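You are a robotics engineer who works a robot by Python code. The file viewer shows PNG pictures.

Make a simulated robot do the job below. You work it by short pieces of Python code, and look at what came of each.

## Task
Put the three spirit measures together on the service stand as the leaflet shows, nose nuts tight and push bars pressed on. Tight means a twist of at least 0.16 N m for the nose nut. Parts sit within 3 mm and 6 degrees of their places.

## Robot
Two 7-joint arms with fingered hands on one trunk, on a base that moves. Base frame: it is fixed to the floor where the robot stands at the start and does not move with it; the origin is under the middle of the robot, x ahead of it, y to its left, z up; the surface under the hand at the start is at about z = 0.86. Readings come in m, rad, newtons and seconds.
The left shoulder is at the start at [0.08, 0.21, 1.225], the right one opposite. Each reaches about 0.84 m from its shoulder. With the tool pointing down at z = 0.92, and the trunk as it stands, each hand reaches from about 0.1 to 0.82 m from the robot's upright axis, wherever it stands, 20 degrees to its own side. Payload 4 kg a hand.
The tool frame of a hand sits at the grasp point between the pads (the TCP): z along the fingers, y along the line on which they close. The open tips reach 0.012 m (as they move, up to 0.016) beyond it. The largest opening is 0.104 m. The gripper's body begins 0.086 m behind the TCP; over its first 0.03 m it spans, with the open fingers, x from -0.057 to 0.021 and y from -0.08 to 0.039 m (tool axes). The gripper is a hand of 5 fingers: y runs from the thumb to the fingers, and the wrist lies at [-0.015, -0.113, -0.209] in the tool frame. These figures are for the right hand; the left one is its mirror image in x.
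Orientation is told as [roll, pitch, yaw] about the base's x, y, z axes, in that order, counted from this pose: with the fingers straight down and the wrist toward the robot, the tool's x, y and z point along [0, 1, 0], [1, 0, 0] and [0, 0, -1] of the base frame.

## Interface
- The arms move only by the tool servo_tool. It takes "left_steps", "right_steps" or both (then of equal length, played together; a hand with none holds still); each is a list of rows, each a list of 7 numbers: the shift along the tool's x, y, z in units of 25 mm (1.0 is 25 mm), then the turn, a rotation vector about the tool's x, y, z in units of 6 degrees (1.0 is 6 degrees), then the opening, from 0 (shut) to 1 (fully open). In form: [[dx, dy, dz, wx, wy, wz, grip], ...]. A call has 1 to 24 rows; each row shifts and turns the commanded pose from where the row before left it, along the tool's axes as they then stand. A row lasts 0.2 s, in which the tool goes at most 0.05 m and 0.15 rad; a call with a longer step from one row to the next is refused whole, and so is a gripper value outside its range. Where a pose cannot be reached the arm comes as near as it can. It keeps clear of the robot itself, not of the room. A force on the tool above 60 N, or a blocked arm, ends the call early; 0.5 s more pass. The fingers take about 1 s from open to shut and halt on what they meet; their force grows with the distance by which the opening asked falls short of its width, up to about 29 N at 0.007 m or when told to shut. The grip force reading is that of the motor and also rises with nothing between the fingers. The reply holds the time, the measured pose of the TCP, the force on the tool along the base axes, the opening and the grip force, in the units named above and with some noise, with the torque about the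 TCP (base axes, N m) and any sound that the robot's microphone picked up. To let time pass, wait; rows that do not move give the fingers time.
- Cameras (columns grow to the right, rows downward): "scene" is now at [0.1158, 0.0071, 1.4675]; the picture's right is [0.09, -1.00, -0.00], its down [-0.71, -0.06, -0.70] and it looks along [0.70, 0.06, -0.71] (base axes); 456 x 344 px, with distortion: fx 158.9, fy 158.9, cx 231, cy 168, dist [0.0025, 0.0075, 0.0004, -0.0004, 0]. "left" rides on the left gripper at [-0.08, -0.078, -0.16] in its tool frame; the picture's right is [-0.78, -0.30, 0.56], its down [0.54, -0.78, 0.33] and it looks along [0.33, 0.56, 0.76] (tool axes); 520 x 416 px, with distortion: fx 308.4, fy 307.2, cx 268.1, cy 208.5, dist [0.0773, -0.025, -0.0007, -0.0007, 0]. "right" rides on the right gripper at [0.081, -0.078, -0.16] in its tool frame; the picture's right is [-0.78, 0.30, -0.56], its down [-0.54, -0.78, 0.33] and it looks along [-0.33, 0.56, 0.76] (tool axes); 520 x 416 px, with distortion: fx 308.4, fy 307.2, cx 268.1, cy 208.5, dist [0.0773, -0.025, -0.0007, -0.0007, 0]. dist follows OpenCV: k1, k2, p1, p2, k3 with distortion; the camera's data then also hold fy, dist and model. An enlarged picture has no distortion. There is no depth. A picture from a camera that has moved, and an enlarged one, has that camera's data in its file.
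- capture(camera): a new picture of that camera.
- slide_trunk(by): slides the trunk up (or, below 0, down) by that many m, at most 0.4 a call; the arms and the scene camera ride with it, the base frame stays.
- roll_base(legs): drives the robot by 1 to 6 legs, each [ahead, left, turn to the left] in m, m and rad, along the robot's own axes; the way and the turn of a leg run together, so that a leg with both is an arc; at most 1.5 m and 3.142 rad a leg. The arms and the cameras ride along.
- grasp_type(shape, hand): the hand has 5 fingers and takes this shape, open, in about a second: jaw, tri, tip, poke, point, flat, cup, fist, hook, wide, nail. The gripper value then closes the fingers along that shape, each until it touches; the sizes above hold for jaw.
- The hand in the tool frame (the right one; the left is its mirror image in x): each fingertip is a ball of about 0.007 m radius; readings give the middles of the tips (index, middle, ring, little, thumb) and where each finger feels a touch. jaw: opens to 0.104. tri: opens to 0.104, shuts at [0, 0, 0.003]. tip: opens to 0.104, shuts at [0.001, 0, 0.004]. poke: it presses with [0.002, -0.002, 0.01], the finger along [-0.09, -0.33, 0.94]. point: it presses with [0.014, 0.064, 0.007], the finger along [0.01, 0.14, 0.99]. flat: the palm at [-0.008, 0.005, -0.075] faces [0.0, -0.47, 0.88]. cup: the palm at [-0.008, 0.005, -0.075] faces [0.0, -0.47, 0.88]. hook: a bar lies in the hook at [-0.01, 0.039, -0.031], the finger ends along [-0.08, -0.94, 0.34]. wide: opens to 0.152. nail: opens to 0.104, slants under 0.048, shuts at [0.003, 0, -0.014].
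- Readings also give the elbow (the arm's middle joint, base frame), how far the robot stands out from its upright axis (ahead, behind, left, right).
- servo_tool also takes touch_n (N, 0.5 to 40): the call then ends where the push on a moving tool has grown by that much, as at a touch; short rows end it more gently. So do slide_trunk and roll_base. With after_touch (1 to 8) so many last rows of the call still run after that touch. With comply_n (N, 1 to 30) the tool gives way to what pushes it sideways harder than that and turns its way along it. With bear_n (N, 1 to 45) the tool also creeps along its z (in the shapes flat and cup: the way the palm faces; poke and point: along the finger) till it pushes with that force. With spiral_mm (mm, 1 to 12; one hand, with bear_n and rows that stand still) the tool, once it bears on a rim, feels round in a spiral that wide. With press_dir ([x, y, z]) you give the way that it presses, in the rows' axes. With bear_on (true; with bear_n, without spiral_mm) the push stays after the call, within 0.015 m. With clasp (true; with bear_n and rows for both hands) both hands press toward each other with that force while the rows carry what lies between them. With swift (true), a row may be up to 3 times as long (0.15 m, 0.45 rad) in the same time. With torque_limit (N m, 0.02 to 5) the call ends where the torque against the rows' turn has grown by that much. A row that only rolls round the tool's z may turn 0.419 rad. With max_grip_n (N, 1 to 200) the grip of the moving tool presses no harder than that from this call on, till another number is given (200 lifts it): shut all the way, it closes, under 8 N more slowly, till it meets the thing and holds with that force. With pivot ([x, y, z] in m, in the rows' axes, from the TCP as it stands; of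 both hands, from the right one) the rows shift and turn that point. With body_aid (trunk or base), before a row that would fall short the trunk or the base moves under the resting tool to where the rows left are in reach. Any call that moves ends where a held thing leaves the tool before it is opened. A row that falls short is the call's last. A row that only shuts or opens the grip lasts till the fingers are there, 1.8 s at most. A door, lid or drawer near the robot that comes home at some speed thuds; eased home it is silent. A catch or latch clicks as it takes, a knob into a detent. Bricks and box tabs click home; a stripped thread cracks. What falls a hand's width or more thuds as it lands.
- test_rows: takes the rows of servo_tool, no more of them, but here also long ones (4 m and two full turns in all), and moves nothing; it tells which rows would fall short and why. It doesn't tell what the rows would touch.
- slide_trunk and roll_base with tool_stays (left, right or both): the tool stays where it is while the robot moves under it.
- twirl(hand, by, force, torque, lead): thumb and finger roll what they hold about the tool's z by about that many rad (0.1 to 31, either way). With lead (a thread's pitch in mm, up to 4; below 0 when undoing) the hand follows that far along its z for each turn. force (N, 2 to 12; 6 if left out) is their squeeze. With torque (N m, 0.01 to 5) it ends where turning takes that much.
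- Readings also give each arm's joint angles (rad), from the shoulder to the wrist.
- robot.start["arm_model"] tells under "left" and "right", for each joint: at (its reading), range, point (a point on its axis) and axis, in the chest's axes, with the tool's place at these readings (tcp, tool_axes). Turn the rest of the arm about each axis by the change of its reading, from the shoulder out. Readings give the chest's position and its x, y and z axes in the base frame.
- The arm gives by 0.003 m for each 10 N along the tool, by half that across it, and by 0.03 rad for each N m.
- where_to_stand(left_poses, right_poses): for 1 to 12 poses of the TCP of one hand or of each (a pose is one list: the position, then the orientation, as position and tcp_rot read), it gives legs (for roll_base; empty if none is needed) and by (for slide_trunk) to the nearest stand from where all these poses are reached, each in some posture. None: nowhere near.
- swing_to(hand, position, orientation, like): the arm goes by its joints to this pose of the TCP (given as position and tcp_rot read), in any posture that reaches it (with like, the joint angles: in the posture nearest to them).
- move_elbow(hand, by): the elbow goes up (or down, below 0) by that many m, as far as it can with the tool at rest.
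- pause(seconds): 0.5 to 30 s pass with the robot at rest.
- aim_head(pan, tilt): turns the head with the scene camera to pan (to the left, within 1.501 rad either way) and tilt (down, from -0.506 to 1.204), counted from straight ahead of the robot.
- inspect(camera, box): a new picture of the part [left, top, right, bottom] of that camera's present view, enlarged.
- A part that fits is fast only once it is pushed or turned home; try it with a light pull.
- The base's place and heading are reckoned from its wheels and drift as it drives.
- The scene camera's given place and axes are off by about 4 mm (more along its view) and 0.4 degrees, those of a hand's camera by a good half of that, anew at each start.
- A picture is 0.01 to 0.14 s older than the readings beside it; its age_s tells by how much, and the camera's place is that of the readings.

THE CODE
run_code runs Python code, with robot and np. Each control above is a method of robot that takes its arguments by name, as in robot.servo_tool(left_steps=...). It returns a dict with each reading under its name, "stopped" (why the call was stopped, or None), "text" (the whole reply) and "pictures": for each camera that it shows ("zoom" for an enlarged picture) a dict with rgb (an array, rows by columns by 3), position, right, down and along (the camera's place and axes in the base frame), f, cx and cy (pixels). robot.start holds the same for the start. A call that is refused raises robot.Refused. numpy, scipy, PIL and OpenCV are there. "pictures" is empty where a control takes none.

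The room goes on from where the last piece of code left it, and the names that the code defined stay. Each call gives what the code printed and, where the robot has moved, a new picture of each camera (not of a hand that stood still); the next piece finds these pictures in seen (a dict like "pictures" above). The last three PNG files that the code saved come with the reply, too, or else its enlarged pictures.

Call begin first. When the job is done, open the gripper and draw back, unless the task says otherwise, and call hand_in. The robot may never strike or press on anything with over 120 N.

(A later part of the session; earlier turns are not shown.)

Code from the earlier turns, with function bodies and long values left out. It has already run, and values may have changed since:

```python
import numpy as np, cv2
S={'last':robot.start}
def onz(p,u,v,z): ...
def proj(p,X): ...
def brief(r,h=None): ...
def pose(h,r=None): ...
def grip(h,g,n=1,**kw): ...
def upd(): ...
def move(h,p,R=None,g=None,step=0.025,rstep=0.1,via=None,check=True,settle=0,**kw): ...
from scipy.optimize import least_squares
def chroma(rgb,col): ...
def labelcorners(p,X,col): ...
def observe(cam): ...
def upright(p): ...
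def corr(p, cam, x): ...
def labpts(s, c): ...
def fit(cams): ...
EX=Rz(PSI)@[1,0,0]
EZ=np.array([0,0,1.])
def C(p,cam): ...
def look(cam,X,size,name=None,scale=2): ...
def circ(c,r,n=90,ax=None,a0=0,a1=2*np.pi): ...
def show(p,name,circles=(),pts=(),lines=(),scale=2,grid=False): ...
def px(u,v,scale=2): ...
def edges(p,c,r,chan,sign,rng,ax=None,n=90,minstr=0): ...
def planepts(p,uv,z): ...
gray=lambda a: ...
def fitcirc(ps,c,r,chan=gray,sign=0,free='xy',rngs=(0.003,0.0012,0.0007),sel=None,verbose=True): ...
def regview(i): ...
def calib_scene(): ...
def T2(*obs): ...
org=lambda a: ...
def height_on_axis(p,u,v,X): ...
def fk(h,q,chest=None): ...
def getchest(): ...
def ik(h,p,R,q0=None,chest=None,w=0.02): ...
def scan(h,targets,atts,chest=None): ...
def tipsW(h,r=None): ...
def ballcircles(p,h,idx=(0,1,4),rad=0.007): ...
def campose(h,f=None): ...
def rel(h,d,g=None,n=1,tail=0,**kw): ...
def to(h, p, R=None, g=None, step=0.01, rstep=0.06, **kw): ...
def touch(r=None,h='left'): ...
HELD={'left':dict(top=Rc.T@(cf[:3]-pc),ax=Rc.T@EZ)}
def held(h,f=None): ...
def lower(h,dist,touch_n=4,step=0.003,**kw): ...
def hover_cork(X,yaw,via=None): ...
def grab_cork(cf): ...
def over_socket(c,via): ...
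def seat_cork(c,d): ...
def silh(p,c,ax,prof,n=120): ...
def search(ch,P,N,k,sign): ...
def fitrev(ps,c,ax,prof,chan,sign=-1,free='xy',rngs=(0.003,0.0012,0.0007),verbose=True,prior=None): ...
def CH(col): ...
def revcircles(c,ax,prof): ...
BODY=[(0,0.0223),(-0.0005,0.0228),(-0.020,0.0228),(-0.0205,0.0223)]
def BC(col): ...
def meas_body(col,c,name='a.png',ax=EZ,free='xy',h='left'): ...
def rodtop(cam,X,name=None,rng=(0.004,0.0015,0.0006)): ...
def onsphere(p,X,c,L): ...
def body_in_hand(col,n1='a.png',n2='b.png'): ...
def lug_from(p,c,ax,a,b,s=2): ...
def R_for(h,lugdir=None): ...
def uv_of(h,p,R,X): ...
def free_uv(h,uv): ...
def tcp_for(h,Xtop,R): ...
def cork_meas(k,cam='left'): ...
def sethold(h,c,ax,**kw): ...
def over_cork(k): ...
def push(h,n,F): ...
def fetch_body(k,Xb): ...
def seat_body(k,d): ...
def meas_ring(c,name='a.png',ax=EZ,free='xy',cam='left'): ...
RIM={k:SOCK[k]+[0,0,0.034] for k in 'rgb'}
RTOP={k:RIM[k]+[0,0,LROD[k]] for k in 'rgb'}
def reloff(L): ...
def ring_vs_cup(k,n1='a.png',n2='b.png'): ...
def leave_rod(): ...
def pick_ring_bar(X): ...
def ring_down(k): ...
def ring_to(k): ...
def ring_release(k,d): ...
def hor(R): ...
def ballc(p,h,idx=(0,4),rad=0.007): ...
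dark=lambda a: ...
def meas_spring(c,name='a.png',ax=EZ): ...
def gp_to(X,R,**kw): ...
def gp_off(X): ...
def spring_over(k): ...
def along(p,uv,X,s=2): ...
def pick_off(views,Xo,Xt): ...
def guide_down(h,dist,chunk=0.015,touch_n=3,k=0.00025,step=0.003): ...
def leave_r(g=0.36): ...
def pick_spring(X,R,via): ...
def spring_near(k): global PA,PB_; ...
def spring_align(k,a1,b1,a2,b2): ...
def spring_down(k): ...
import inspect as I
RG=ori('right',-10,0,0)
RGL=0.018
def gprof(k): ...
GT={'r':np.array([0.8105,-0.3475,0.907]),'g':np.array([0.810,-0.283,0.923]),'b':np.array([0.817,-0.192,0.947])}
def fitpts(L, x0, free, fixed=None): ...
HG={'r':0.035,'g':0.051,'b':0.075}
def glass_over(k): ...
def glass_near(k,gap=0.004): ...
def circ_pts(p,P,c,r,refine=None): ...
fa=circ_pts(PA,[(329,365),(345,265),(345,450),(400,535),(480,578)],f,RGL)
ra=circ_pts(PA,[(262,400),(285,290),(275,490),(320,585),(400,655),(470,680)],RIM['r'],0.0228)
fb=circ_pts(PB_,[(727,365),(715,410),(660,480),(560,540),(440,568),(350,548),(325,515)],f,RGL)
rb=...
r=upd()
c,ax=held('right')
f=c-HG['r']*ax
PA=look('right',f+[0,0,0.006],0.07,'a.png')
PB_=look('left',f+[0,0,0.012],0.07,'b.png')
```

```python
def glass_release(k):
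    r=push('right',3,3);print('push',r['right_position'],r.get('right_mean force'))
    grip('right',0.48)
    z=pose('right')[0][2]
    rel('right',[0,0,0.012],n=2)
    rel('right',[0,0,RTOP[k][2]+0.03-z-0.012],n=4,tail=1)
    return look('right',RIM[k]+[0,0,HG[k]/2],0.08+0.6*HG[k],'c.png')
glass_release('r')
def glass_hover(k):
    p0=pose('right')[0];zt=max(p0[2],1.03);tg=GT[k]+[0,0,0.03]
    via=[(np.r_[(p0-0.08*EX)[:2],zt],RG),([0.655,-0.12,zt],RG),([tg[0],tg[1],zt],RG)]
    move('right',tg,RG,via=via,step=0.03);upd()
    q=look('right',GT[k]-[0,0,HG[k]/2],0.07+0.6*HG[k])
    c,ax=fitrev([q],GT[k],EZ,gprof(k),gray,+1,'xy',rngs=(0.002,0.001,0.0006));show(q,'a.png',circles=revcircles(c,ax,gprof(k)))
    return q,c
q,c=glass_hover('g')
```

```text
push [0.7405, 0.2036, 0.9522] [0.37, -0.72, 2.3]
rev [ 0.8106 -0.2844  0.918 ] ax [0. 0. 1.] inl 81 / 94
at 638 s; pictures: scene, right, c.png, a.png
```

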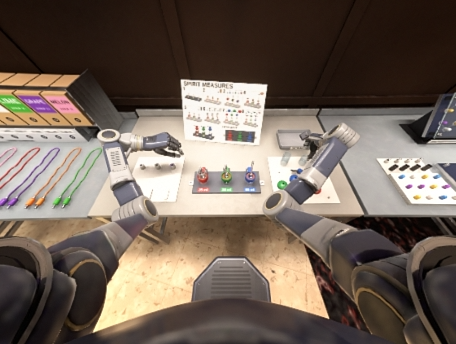

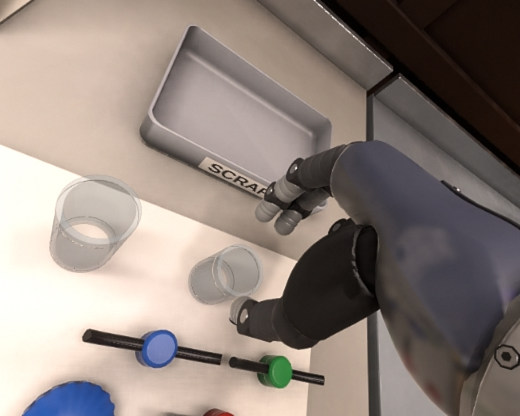

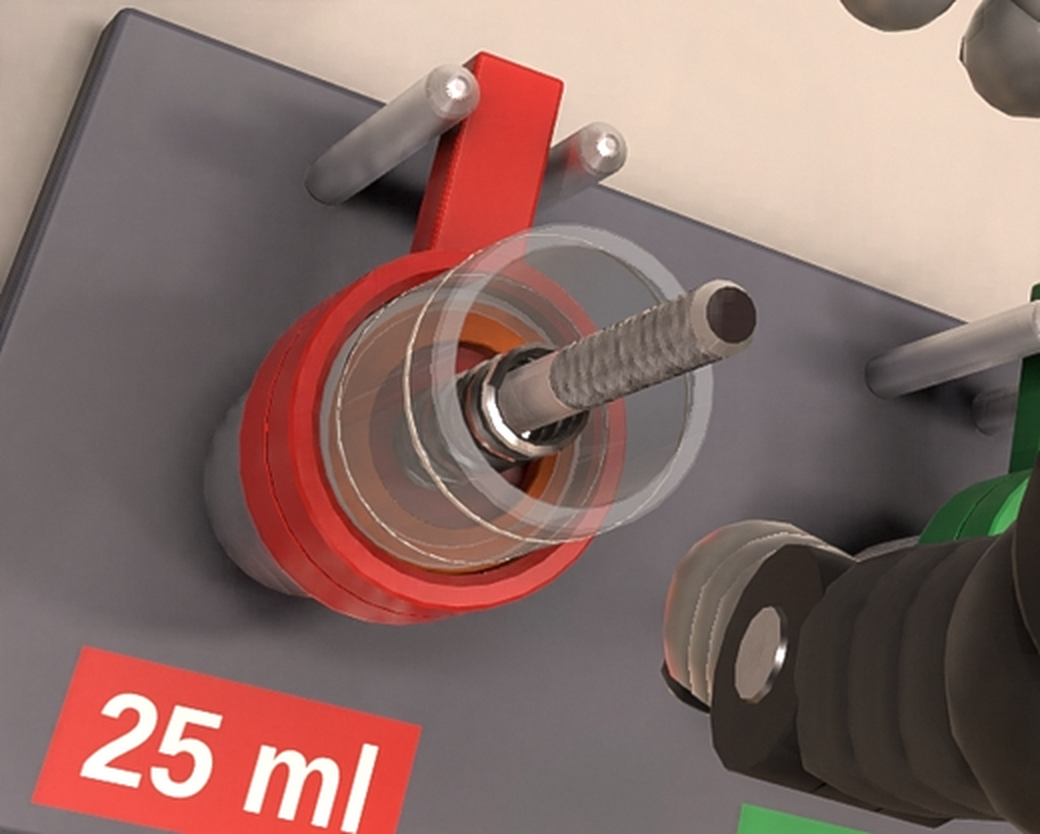

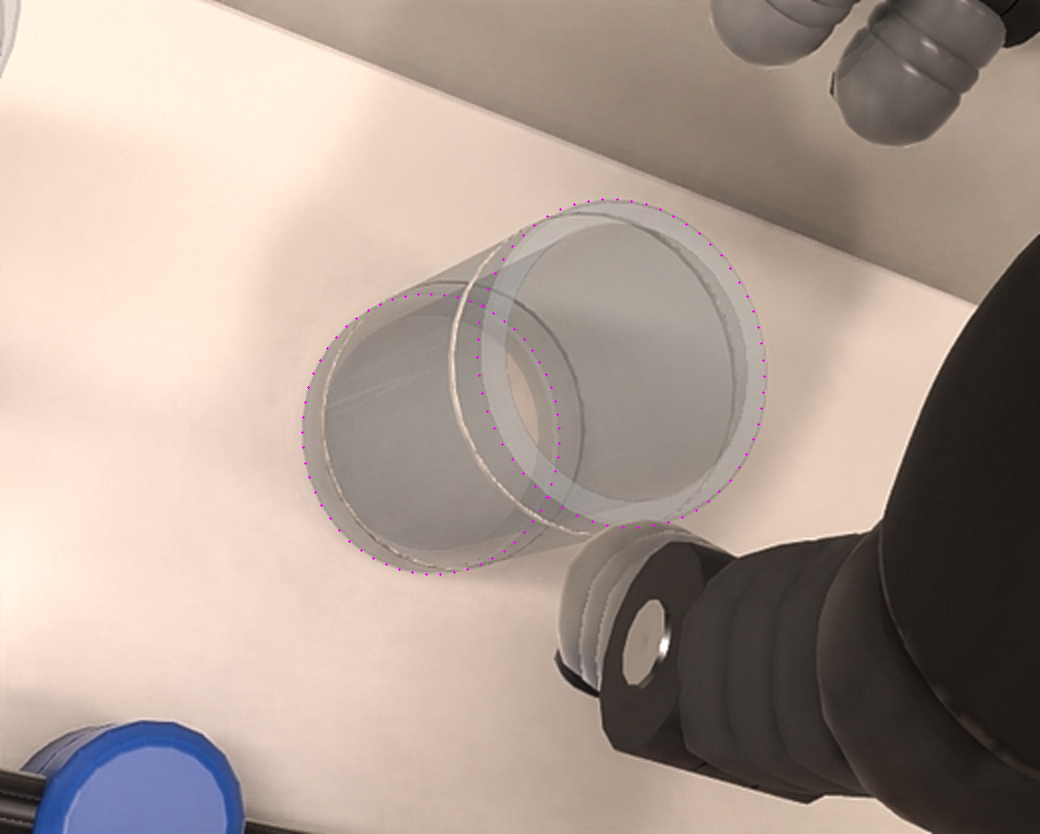

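```python
TOPG=np.array([0.0016,0.0005,-0.0036])
def glass_pick(k,c):
    pc,Rc=campose('right');d=c-(pc+Rc@TOPG);print('d',d*1000)
    rel('right',[d[0],d[1],d[2]+0.022],n=2,tail=1)
    r=lower('right',0.022,2,step=0.003)
    if r['stopped']: raise RuntimeError('touch')
    grip('right',0.40,max_grip_n=5);grip('right',0.0,max_grip_n=5)
    r=grip('right',0.0,max_grip_n=10);print(r['right_touch'],r['right_grip_width'],r['right_gripper_force'])
    r=rel('right',[0,0,0.03],n=5,tail=1);print(r['right_touch'])
    HELD['right']={'top':TOPG.copy(),'ax':np.array([0,0,-1.])}
    c,ax=held('right');q=look('right',c-[0,0,HG[k]/2],0.06+0.6*HG[k]);show(q,'c.png',circles=revcircles(c,ax,gprof(k)))
glass_pick('g',c)
PA,PB_=glass_over('g')
```

```text
d [ -2.6865  -0.3178 -32.8322]
lowered 21.0 of 22.0 mm stop: None F [-0.2, 0.2, -0.2] z 0.9151 []
[[0.0076, 0.0169, 0.0031], [-0.006, 0.0171, 0.0029], None, None, [0.0019, -0.0166, 0.0032]] 0.0299 6.9
[[0.0069, 0.0168, 0.0033], [-0.0068, 0.0173, 0.0035], None, None, [0.0006, -0.0182, 0.0023]]
at 653 s; pictures: scene, right, c.png, a.png, b.png
```

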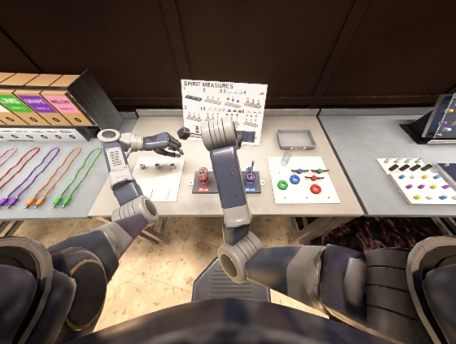

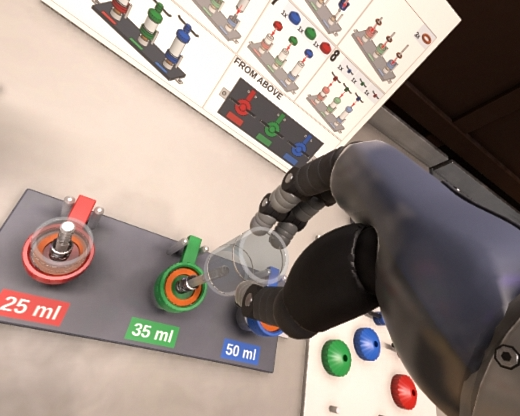

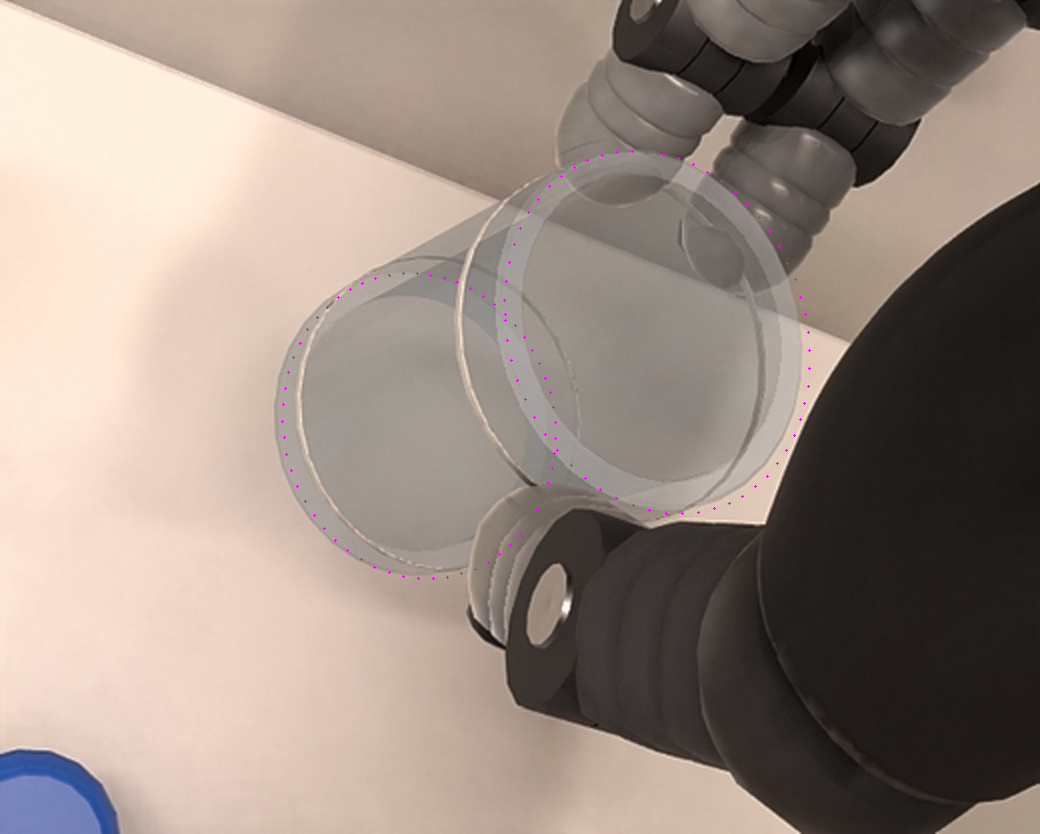

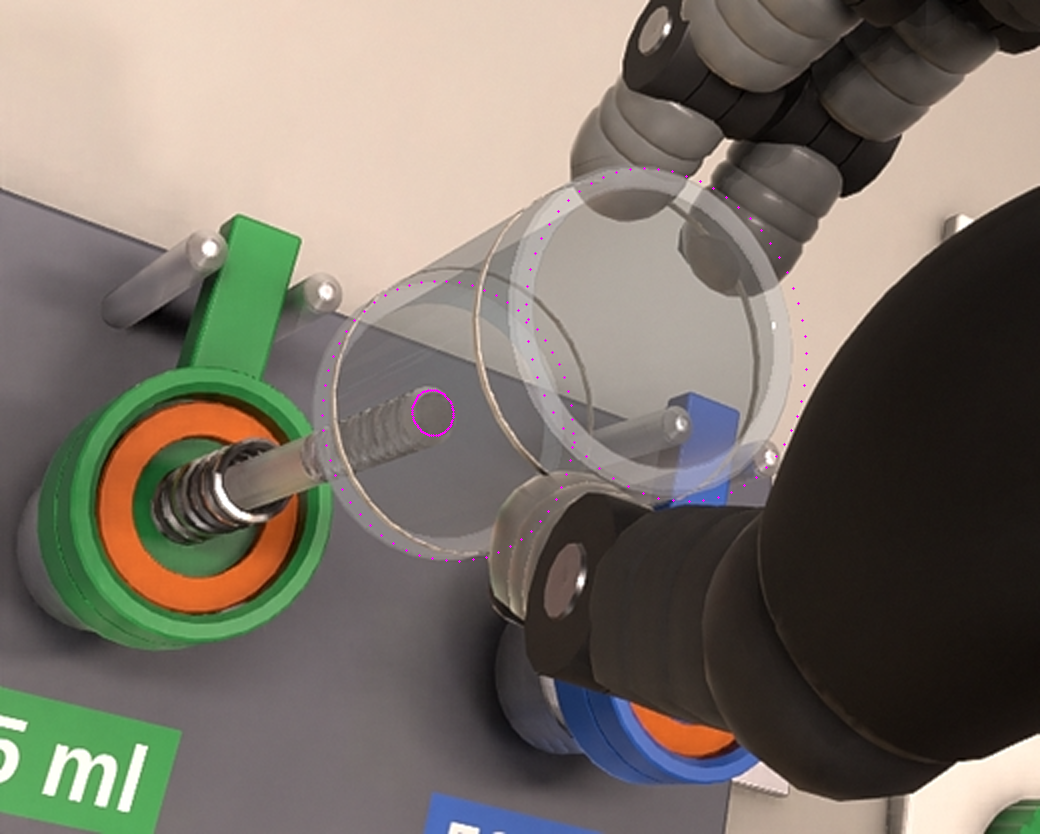

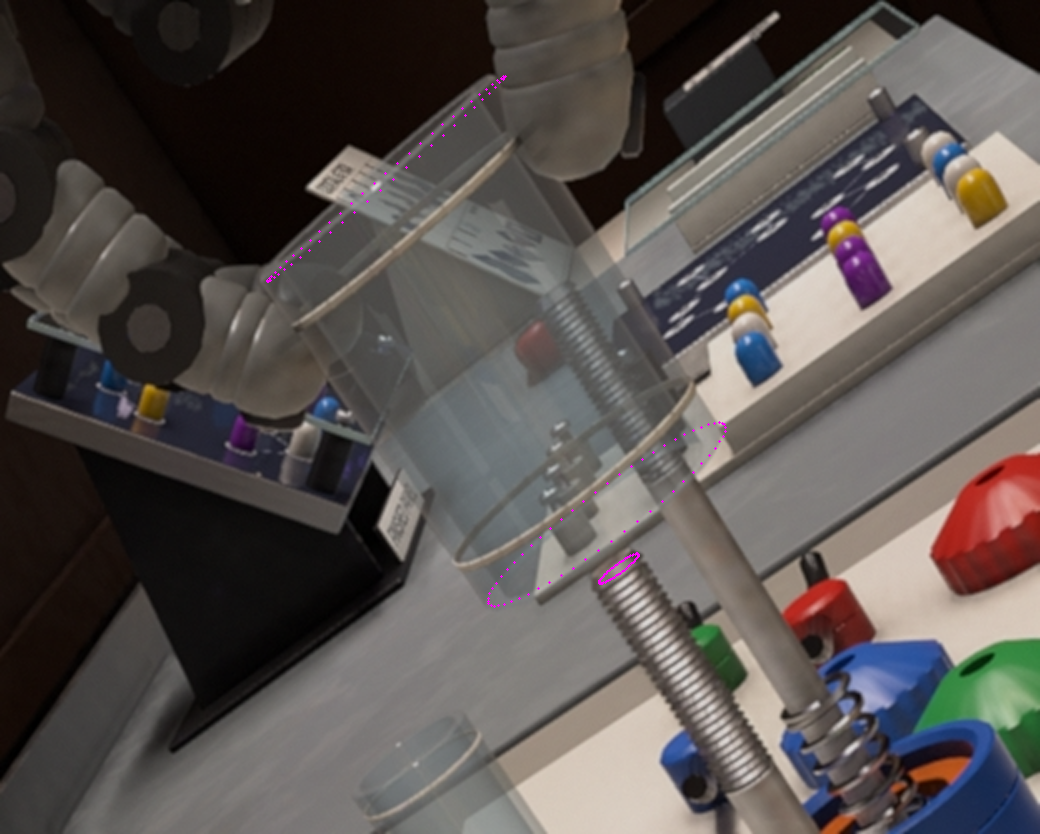

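```python
PA,PB_=glass_near('g',0.005);brief(S['last'],'right')
```

```text
z 1.0345 [ 0.18 -0.03  0.02] 
z 1.0051 [-0.31  0.21 -0.37] 
z 0.9776 [-0.14 -0.22 -0.03] 
[-0.001  -0.0005  0.0053]
right p=[0.7323 0.0993 0.9776] rpy=[-0.004  0.007 -0.256] F=[0.8, 0.3, -0.6] T=[0.02, -0.01, -0.04] w=0.0273 gf=7.0
  left_mean force: [-0.28, 0.03, -0.18]
  right_mean force: [-0.14, -0.22, -0.03]
  right_touch: [[0.0072, 0.0163, 0.0037], [-0.0042, 0.0164, 0.0039], None, None, [0.001, -0.0167, 0.0026]]
at 660 s; pictures: scene, right, a.png, b.png
```

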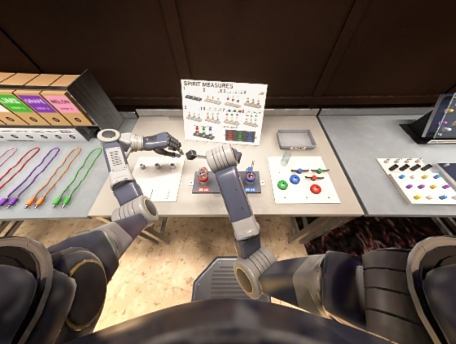

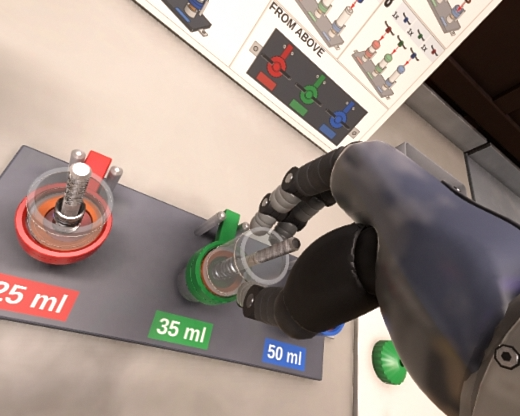

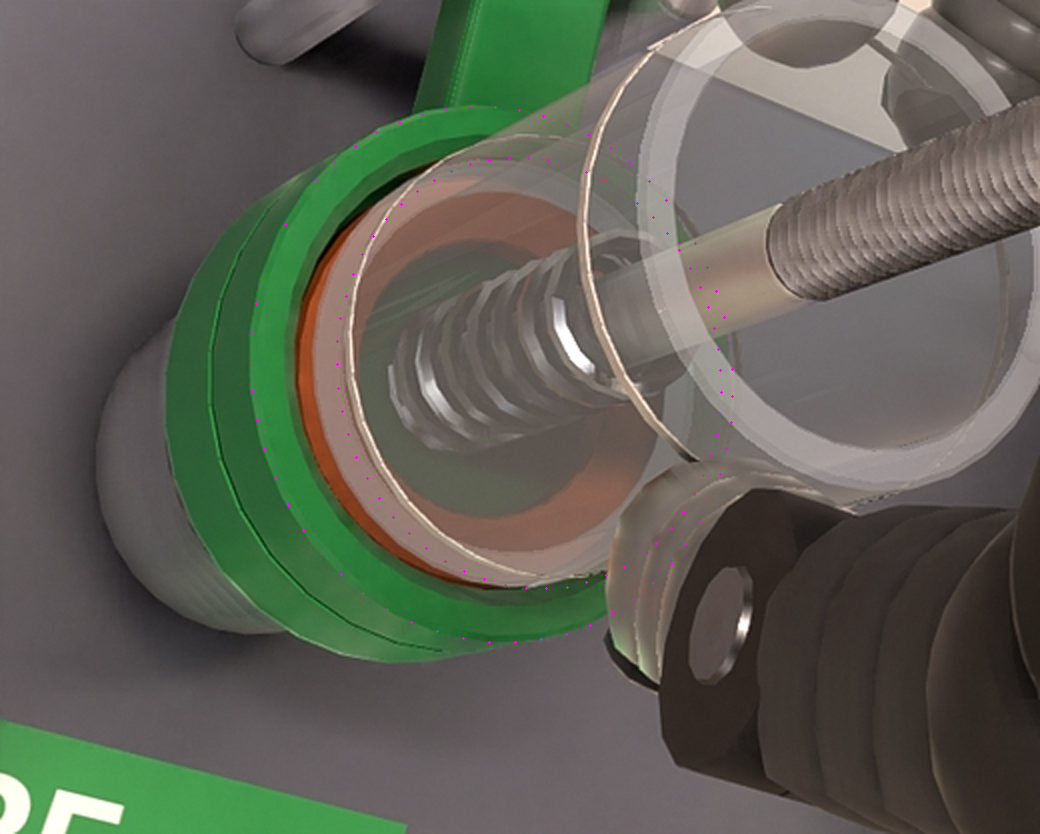

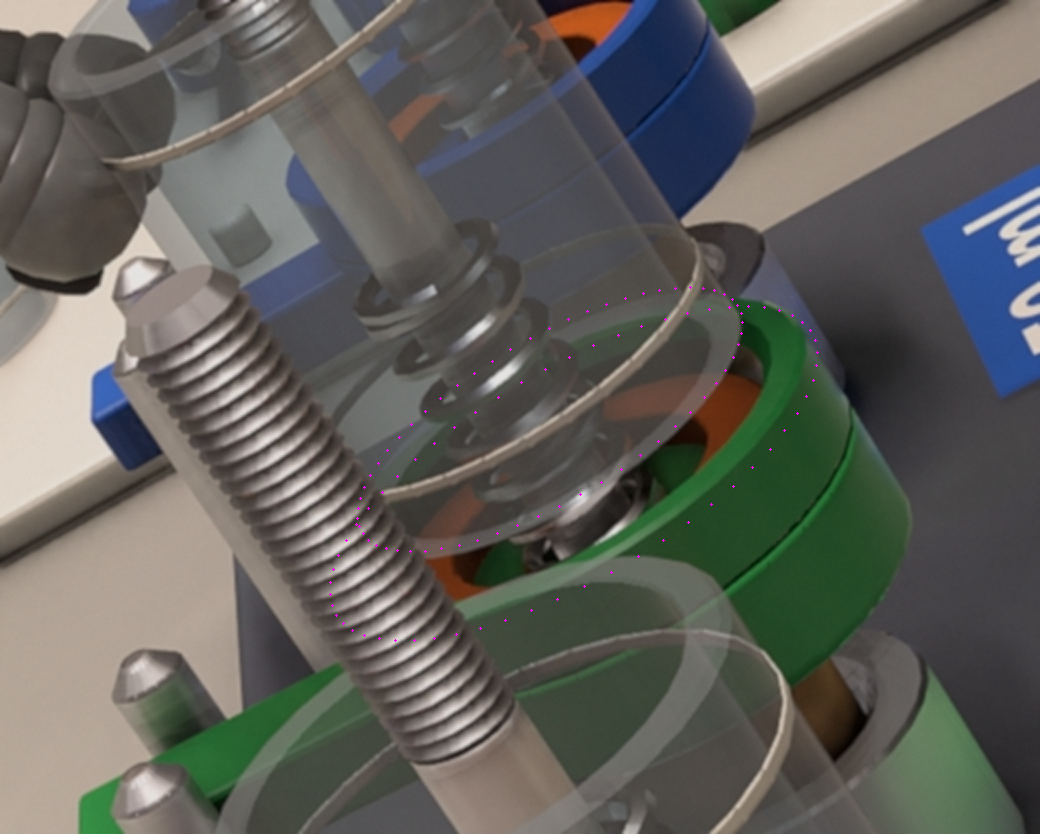

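```python
def glass_off(k,fa,ra,fb,rb):
    c,ax=held('right');f=c-HG[k]*ax
    fa=circ_pts(PA,fa,f,RGL);ra=circ_pts(PA,ra,RIM[k],0.0228);fb=circ_pts(PB_,fb,f,RGL);rb=circ_pts(PB_,rb,RIM[k],0.0228)
    d,e=reloff([(PA['position'],fa,ra),(PB_['position'],fb,rb)]);print(d*1000,e)
    show(PA,'a.png',circles=[(fa,RGL),(ra,0.0228)]);show(PB_,'b.png',circles=[(fb,RGL),(rb,0.0228)]);return d
d=glass_off('g',[(313,350),(325,280),(360,215),(325,440),(375,525),(440,572),(500,587)],[(250,340),(270,250),(320,170),(400,118),(470,104),(265,450),(330,560),(420,628),(500,642)],
 [(741,325),(730,365),(680,425),(600,485),(500,540),(430,558)],[(806,345),(795,390),(750,455),(680,515),(580,575),(780,310)])
```

```text
[0.7319 0.1028 0.9303] [-0.17 -0.03  0.19 -0.03  0.07  0.07 -0.02]
   [0.7334 0.1013 0.925 ] [-0.02  0.    0.15  0.06  0.05 -0.1  -0.14  0.29  0.12]
   [0.7328 0.1016 0.9303] [ 0.21  0.12 -0.15 -0.49  0.29  0.13]
   [0.7337 0.0991 0.925 ] [-0.04 -0.07  0.26  0.1  -0.32 -0.08]
[-1.0349  1.0939  4.5838] [0.23, 0.23]
at 660 s; pictures: a.png, b.png
```

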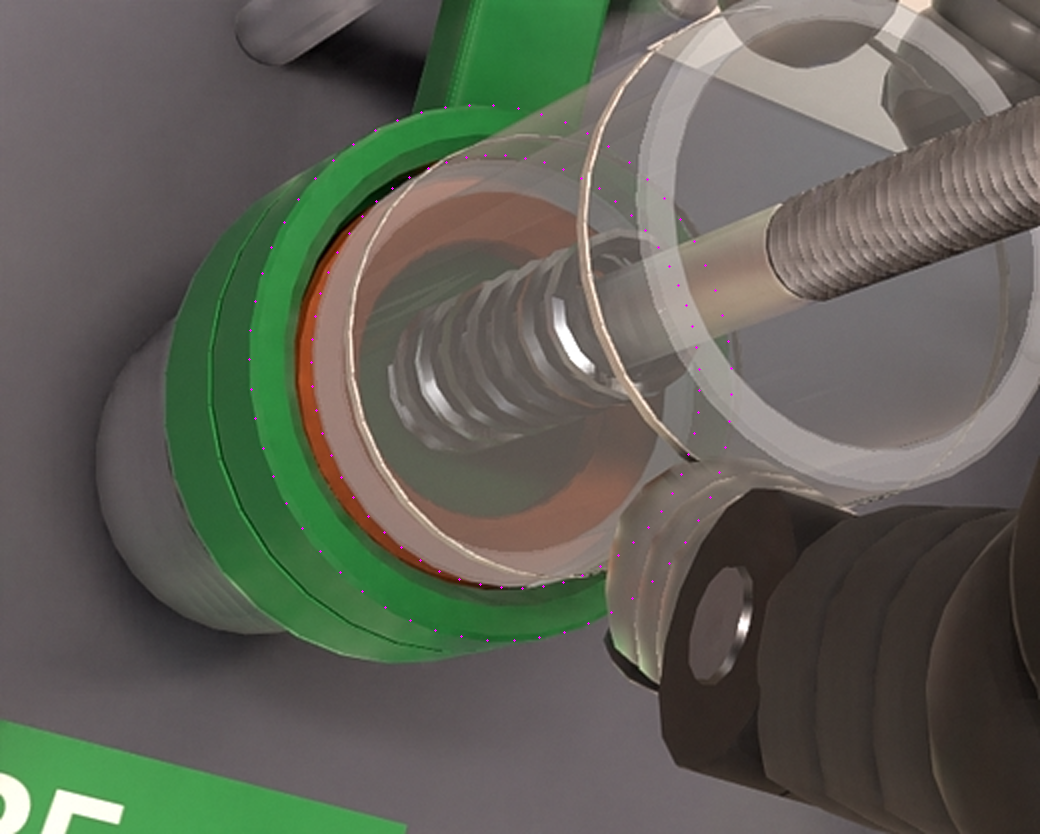

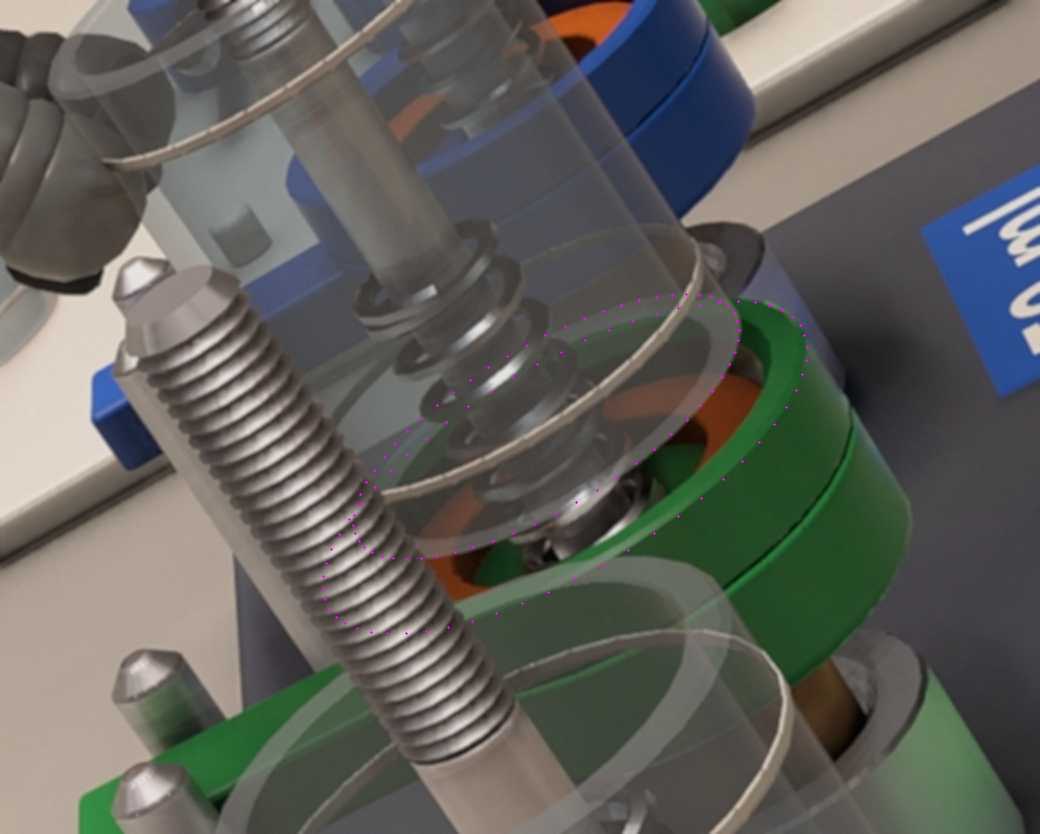

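```python
def glass_down(k,d):
    rel('right',[-d[0],-d[1],0],n=2,tail=1)
    r=lower('right',d[2]+0.0065,2.5,step=0.001)
    r=upd();print(r['right_mean force'])
    c,ax=held('right');f=c-HG[k]*ax;print(f-RIM[k])
    look('right',f+[0,0,0.006],0.07,'a.png');look('left',f+[0,0,0.012],0.07,'b.png')
glass_down('g',d)
```

```text
lowered 8.2 of 11.1 mm stop: stopped in row 12 (right hand): the force on the tool changed by as much as was asked; the commanded pose now lies on the row's line, as far along as the tool got F [0.3, 0.3, 0.2] z 0.9698 []
[-0.07, 0.19, 0.1]
[-0.0006 -0.0017 -0.003 ]
at 665 s; pictures: scene, right, a.png, b.png
```

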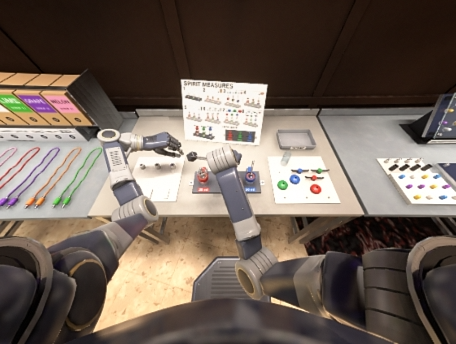

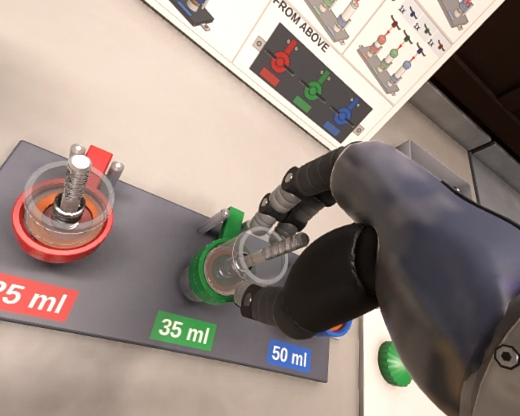

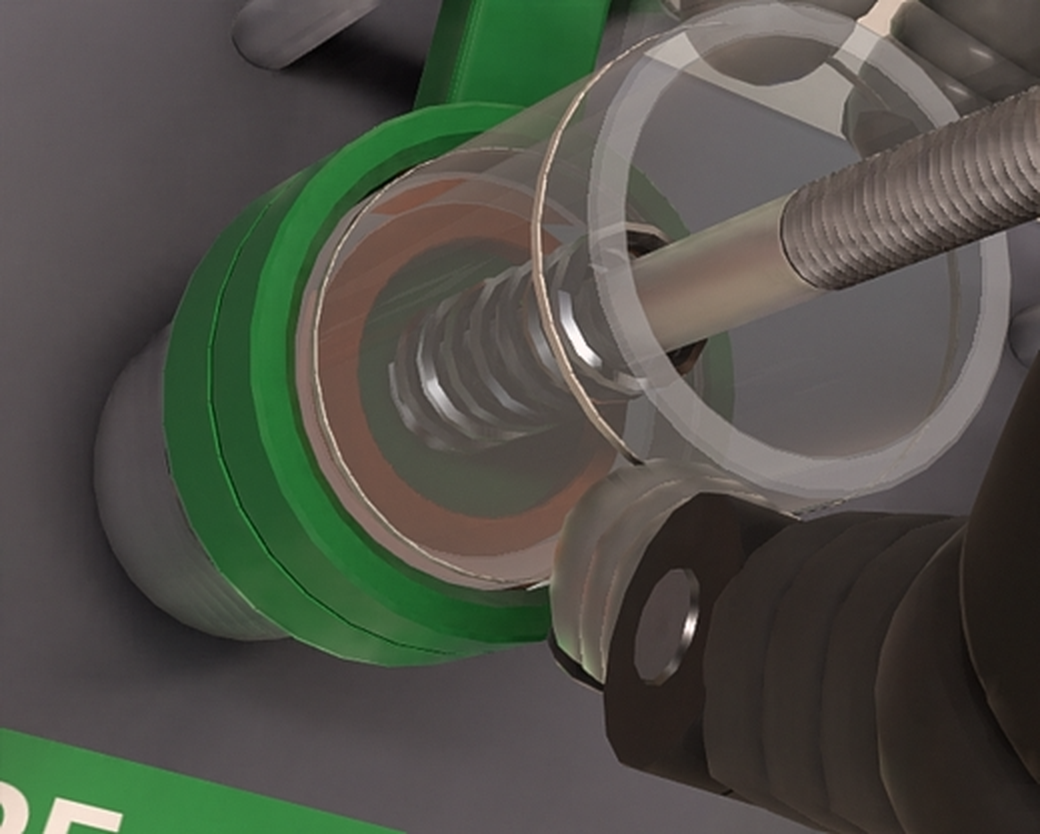

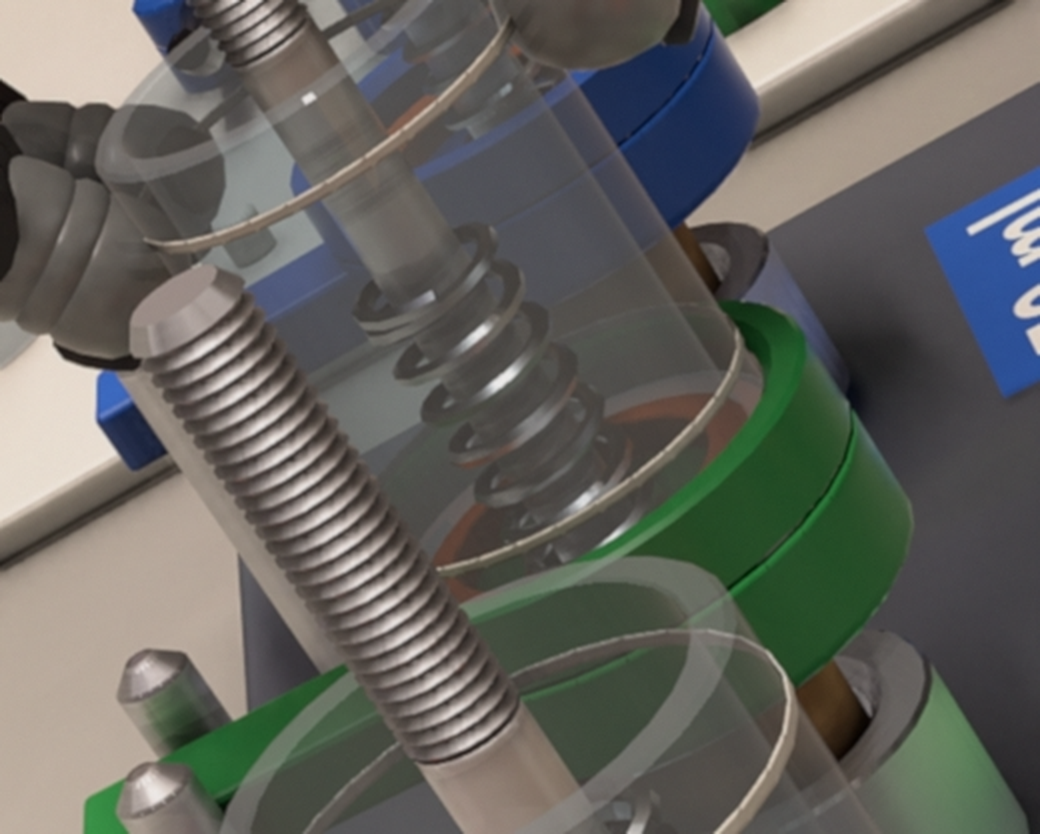

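```python
glass_release('g')
rel('right',[0,0,0.03],n=2)
GT['b']=np.array([0.8172,-0.1922,0.942])
q,c=glass_hover('b')
```

```text
push [0.7328, 0.0975, 0.9678] [-0.07, 0.06, 2.17]
rev [ 0.8174 -0.1914  0.942 ] ax [0. 0. 1.] inl 77 / 91
at 675 s; pictures: scene, right, c.png, a.png
```

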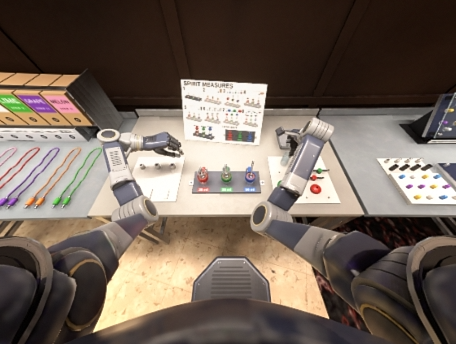

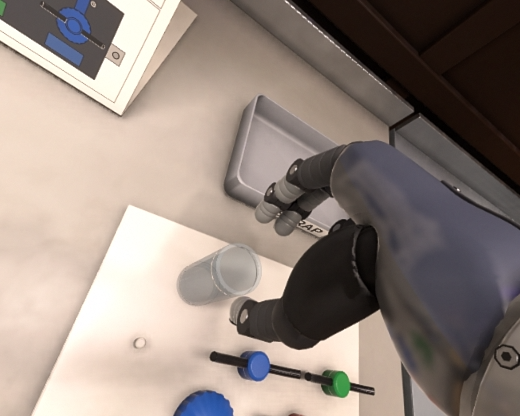

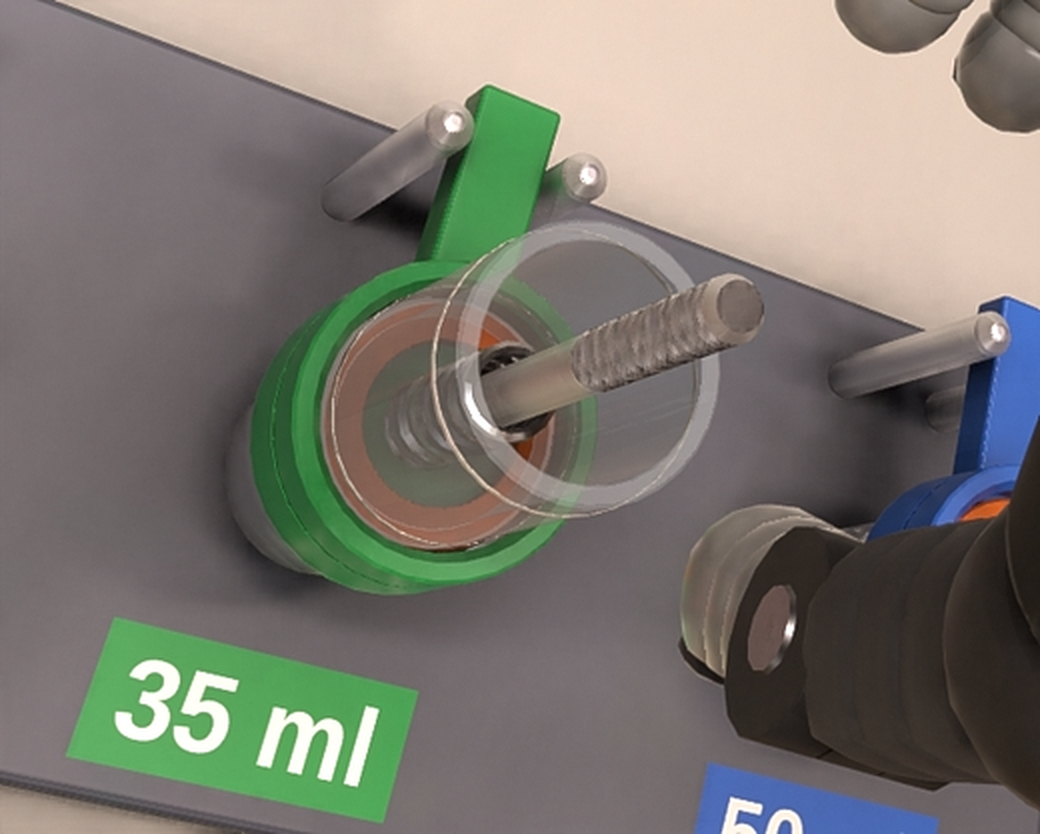

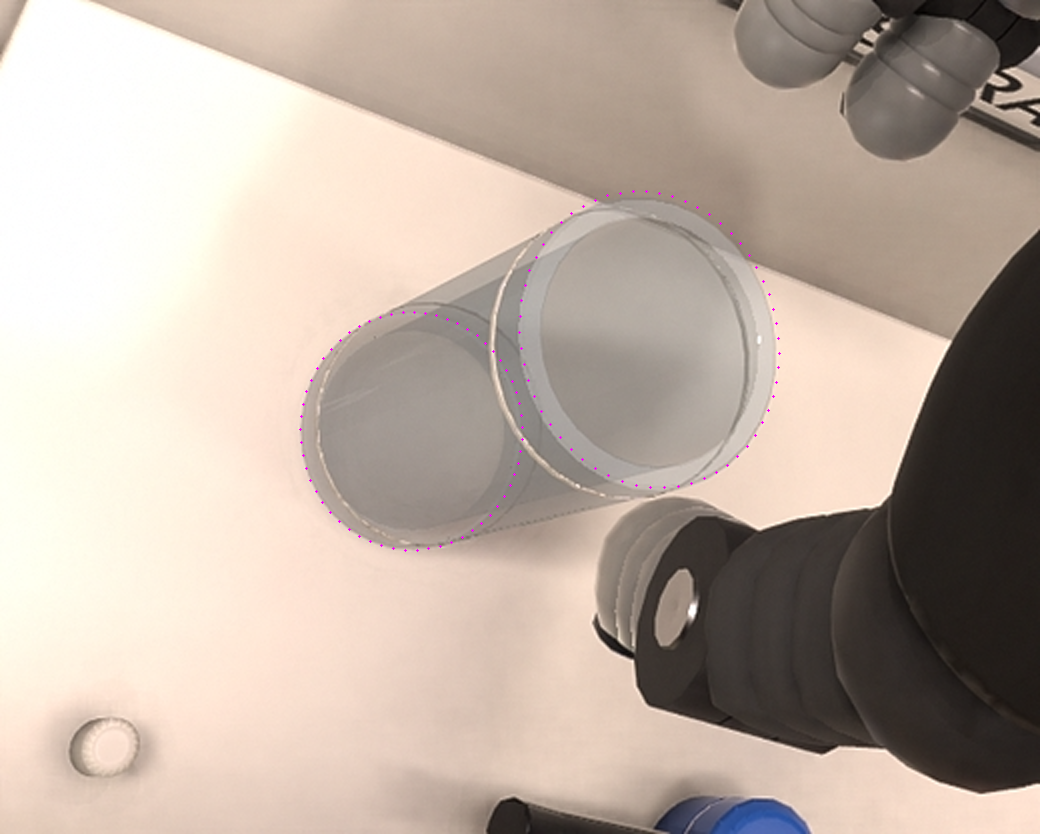

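```python
glass_pick('b',c+[-0.0004,0,0])
r=grip('right',0.0,max_grip_n=12);print(r['right_gripper_force'])
PA,PB_=glass_over('b')
```

```text
d [ -1.5011   0.2427 -32.8824]
lowered 20.7 of 22.0 mm stop: None F [0.8, -0.5, 0.5] z 0.9392 []
[[0.0069, 0.0165, 0.0035], [-0.0076, 0.0167, 0.0038], None, None, [-0.0016, -0.018, 0.003]] 0.0292 7.0
[[0.0072, 0.0166, 0.0039], [-0.007, 0.0167, 0.0035], None, None, [-0.0014, -0.0168, 0.0034]]
8.6
at 688 s; pictures: scene, right, c.png, a.png, b.png
```

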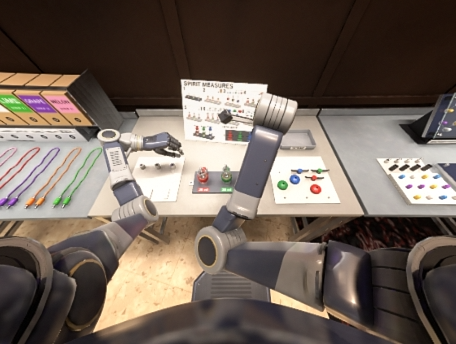

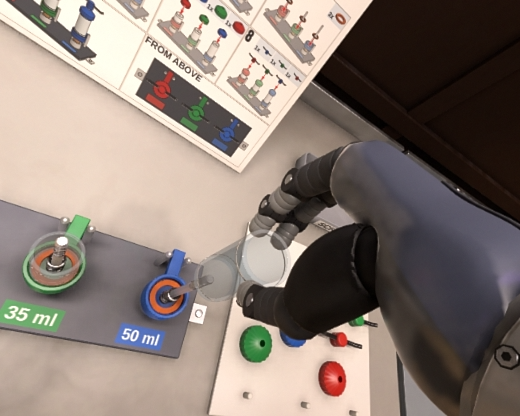

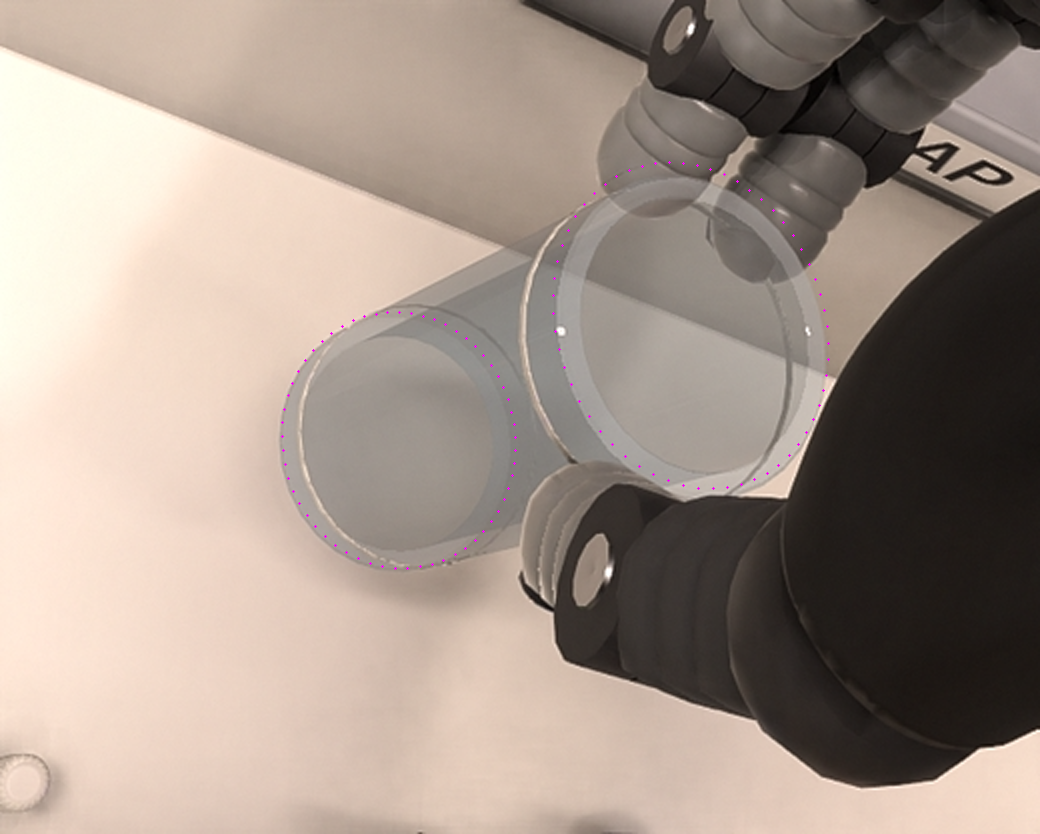

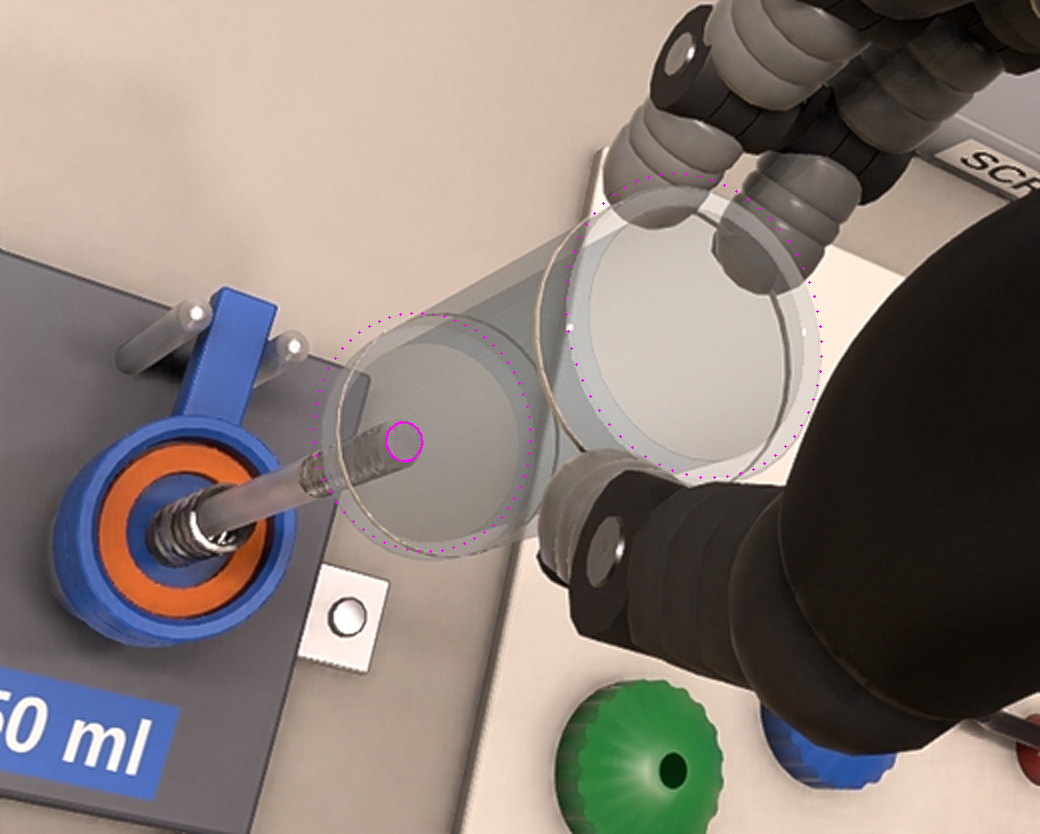

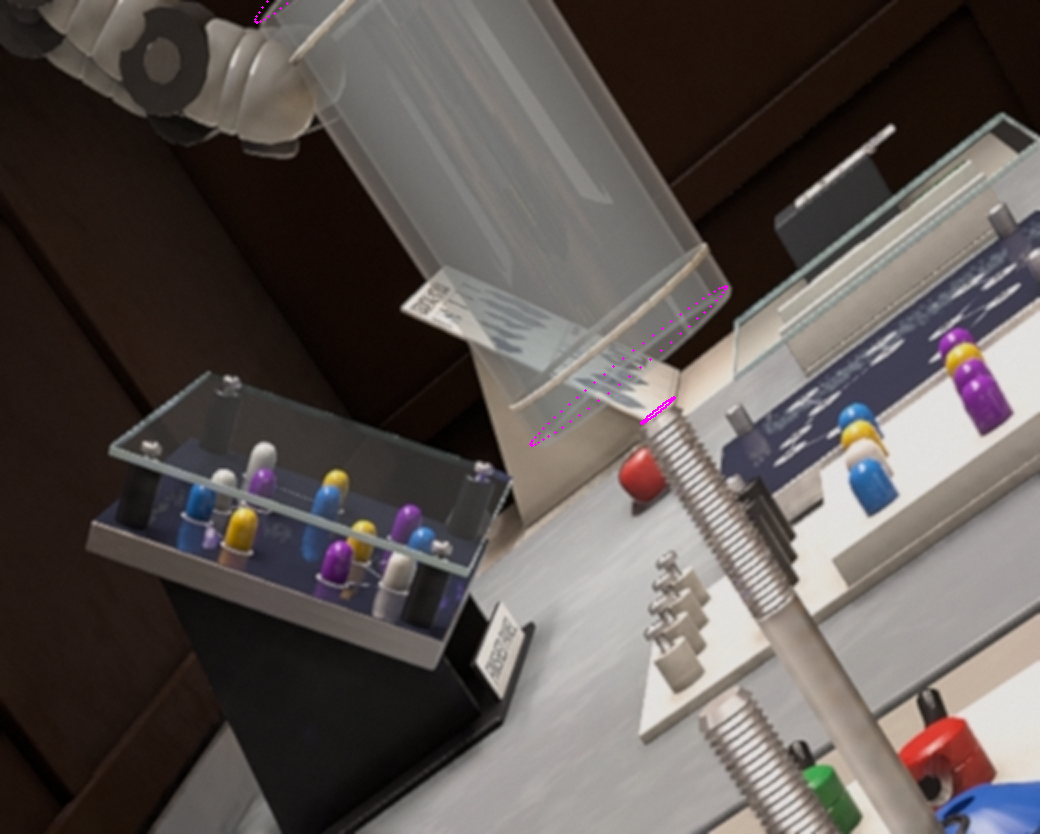

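```python
PA,PB_=glass_near('b',0.005)
```

```text
z 1.0840 [ 0.26 -0.04 -0.31] 
z 1.0541 [ 0.28  0.08 -0.17] 
z 1.0252 [-0.03 -0.08 -0.19] 
z 1.0015 [ 0.01  0.49 -0.45] 
[-0.0011  0.0015  0.0046]
at 698 s; pictures: scene, right, a.png, b.png
```

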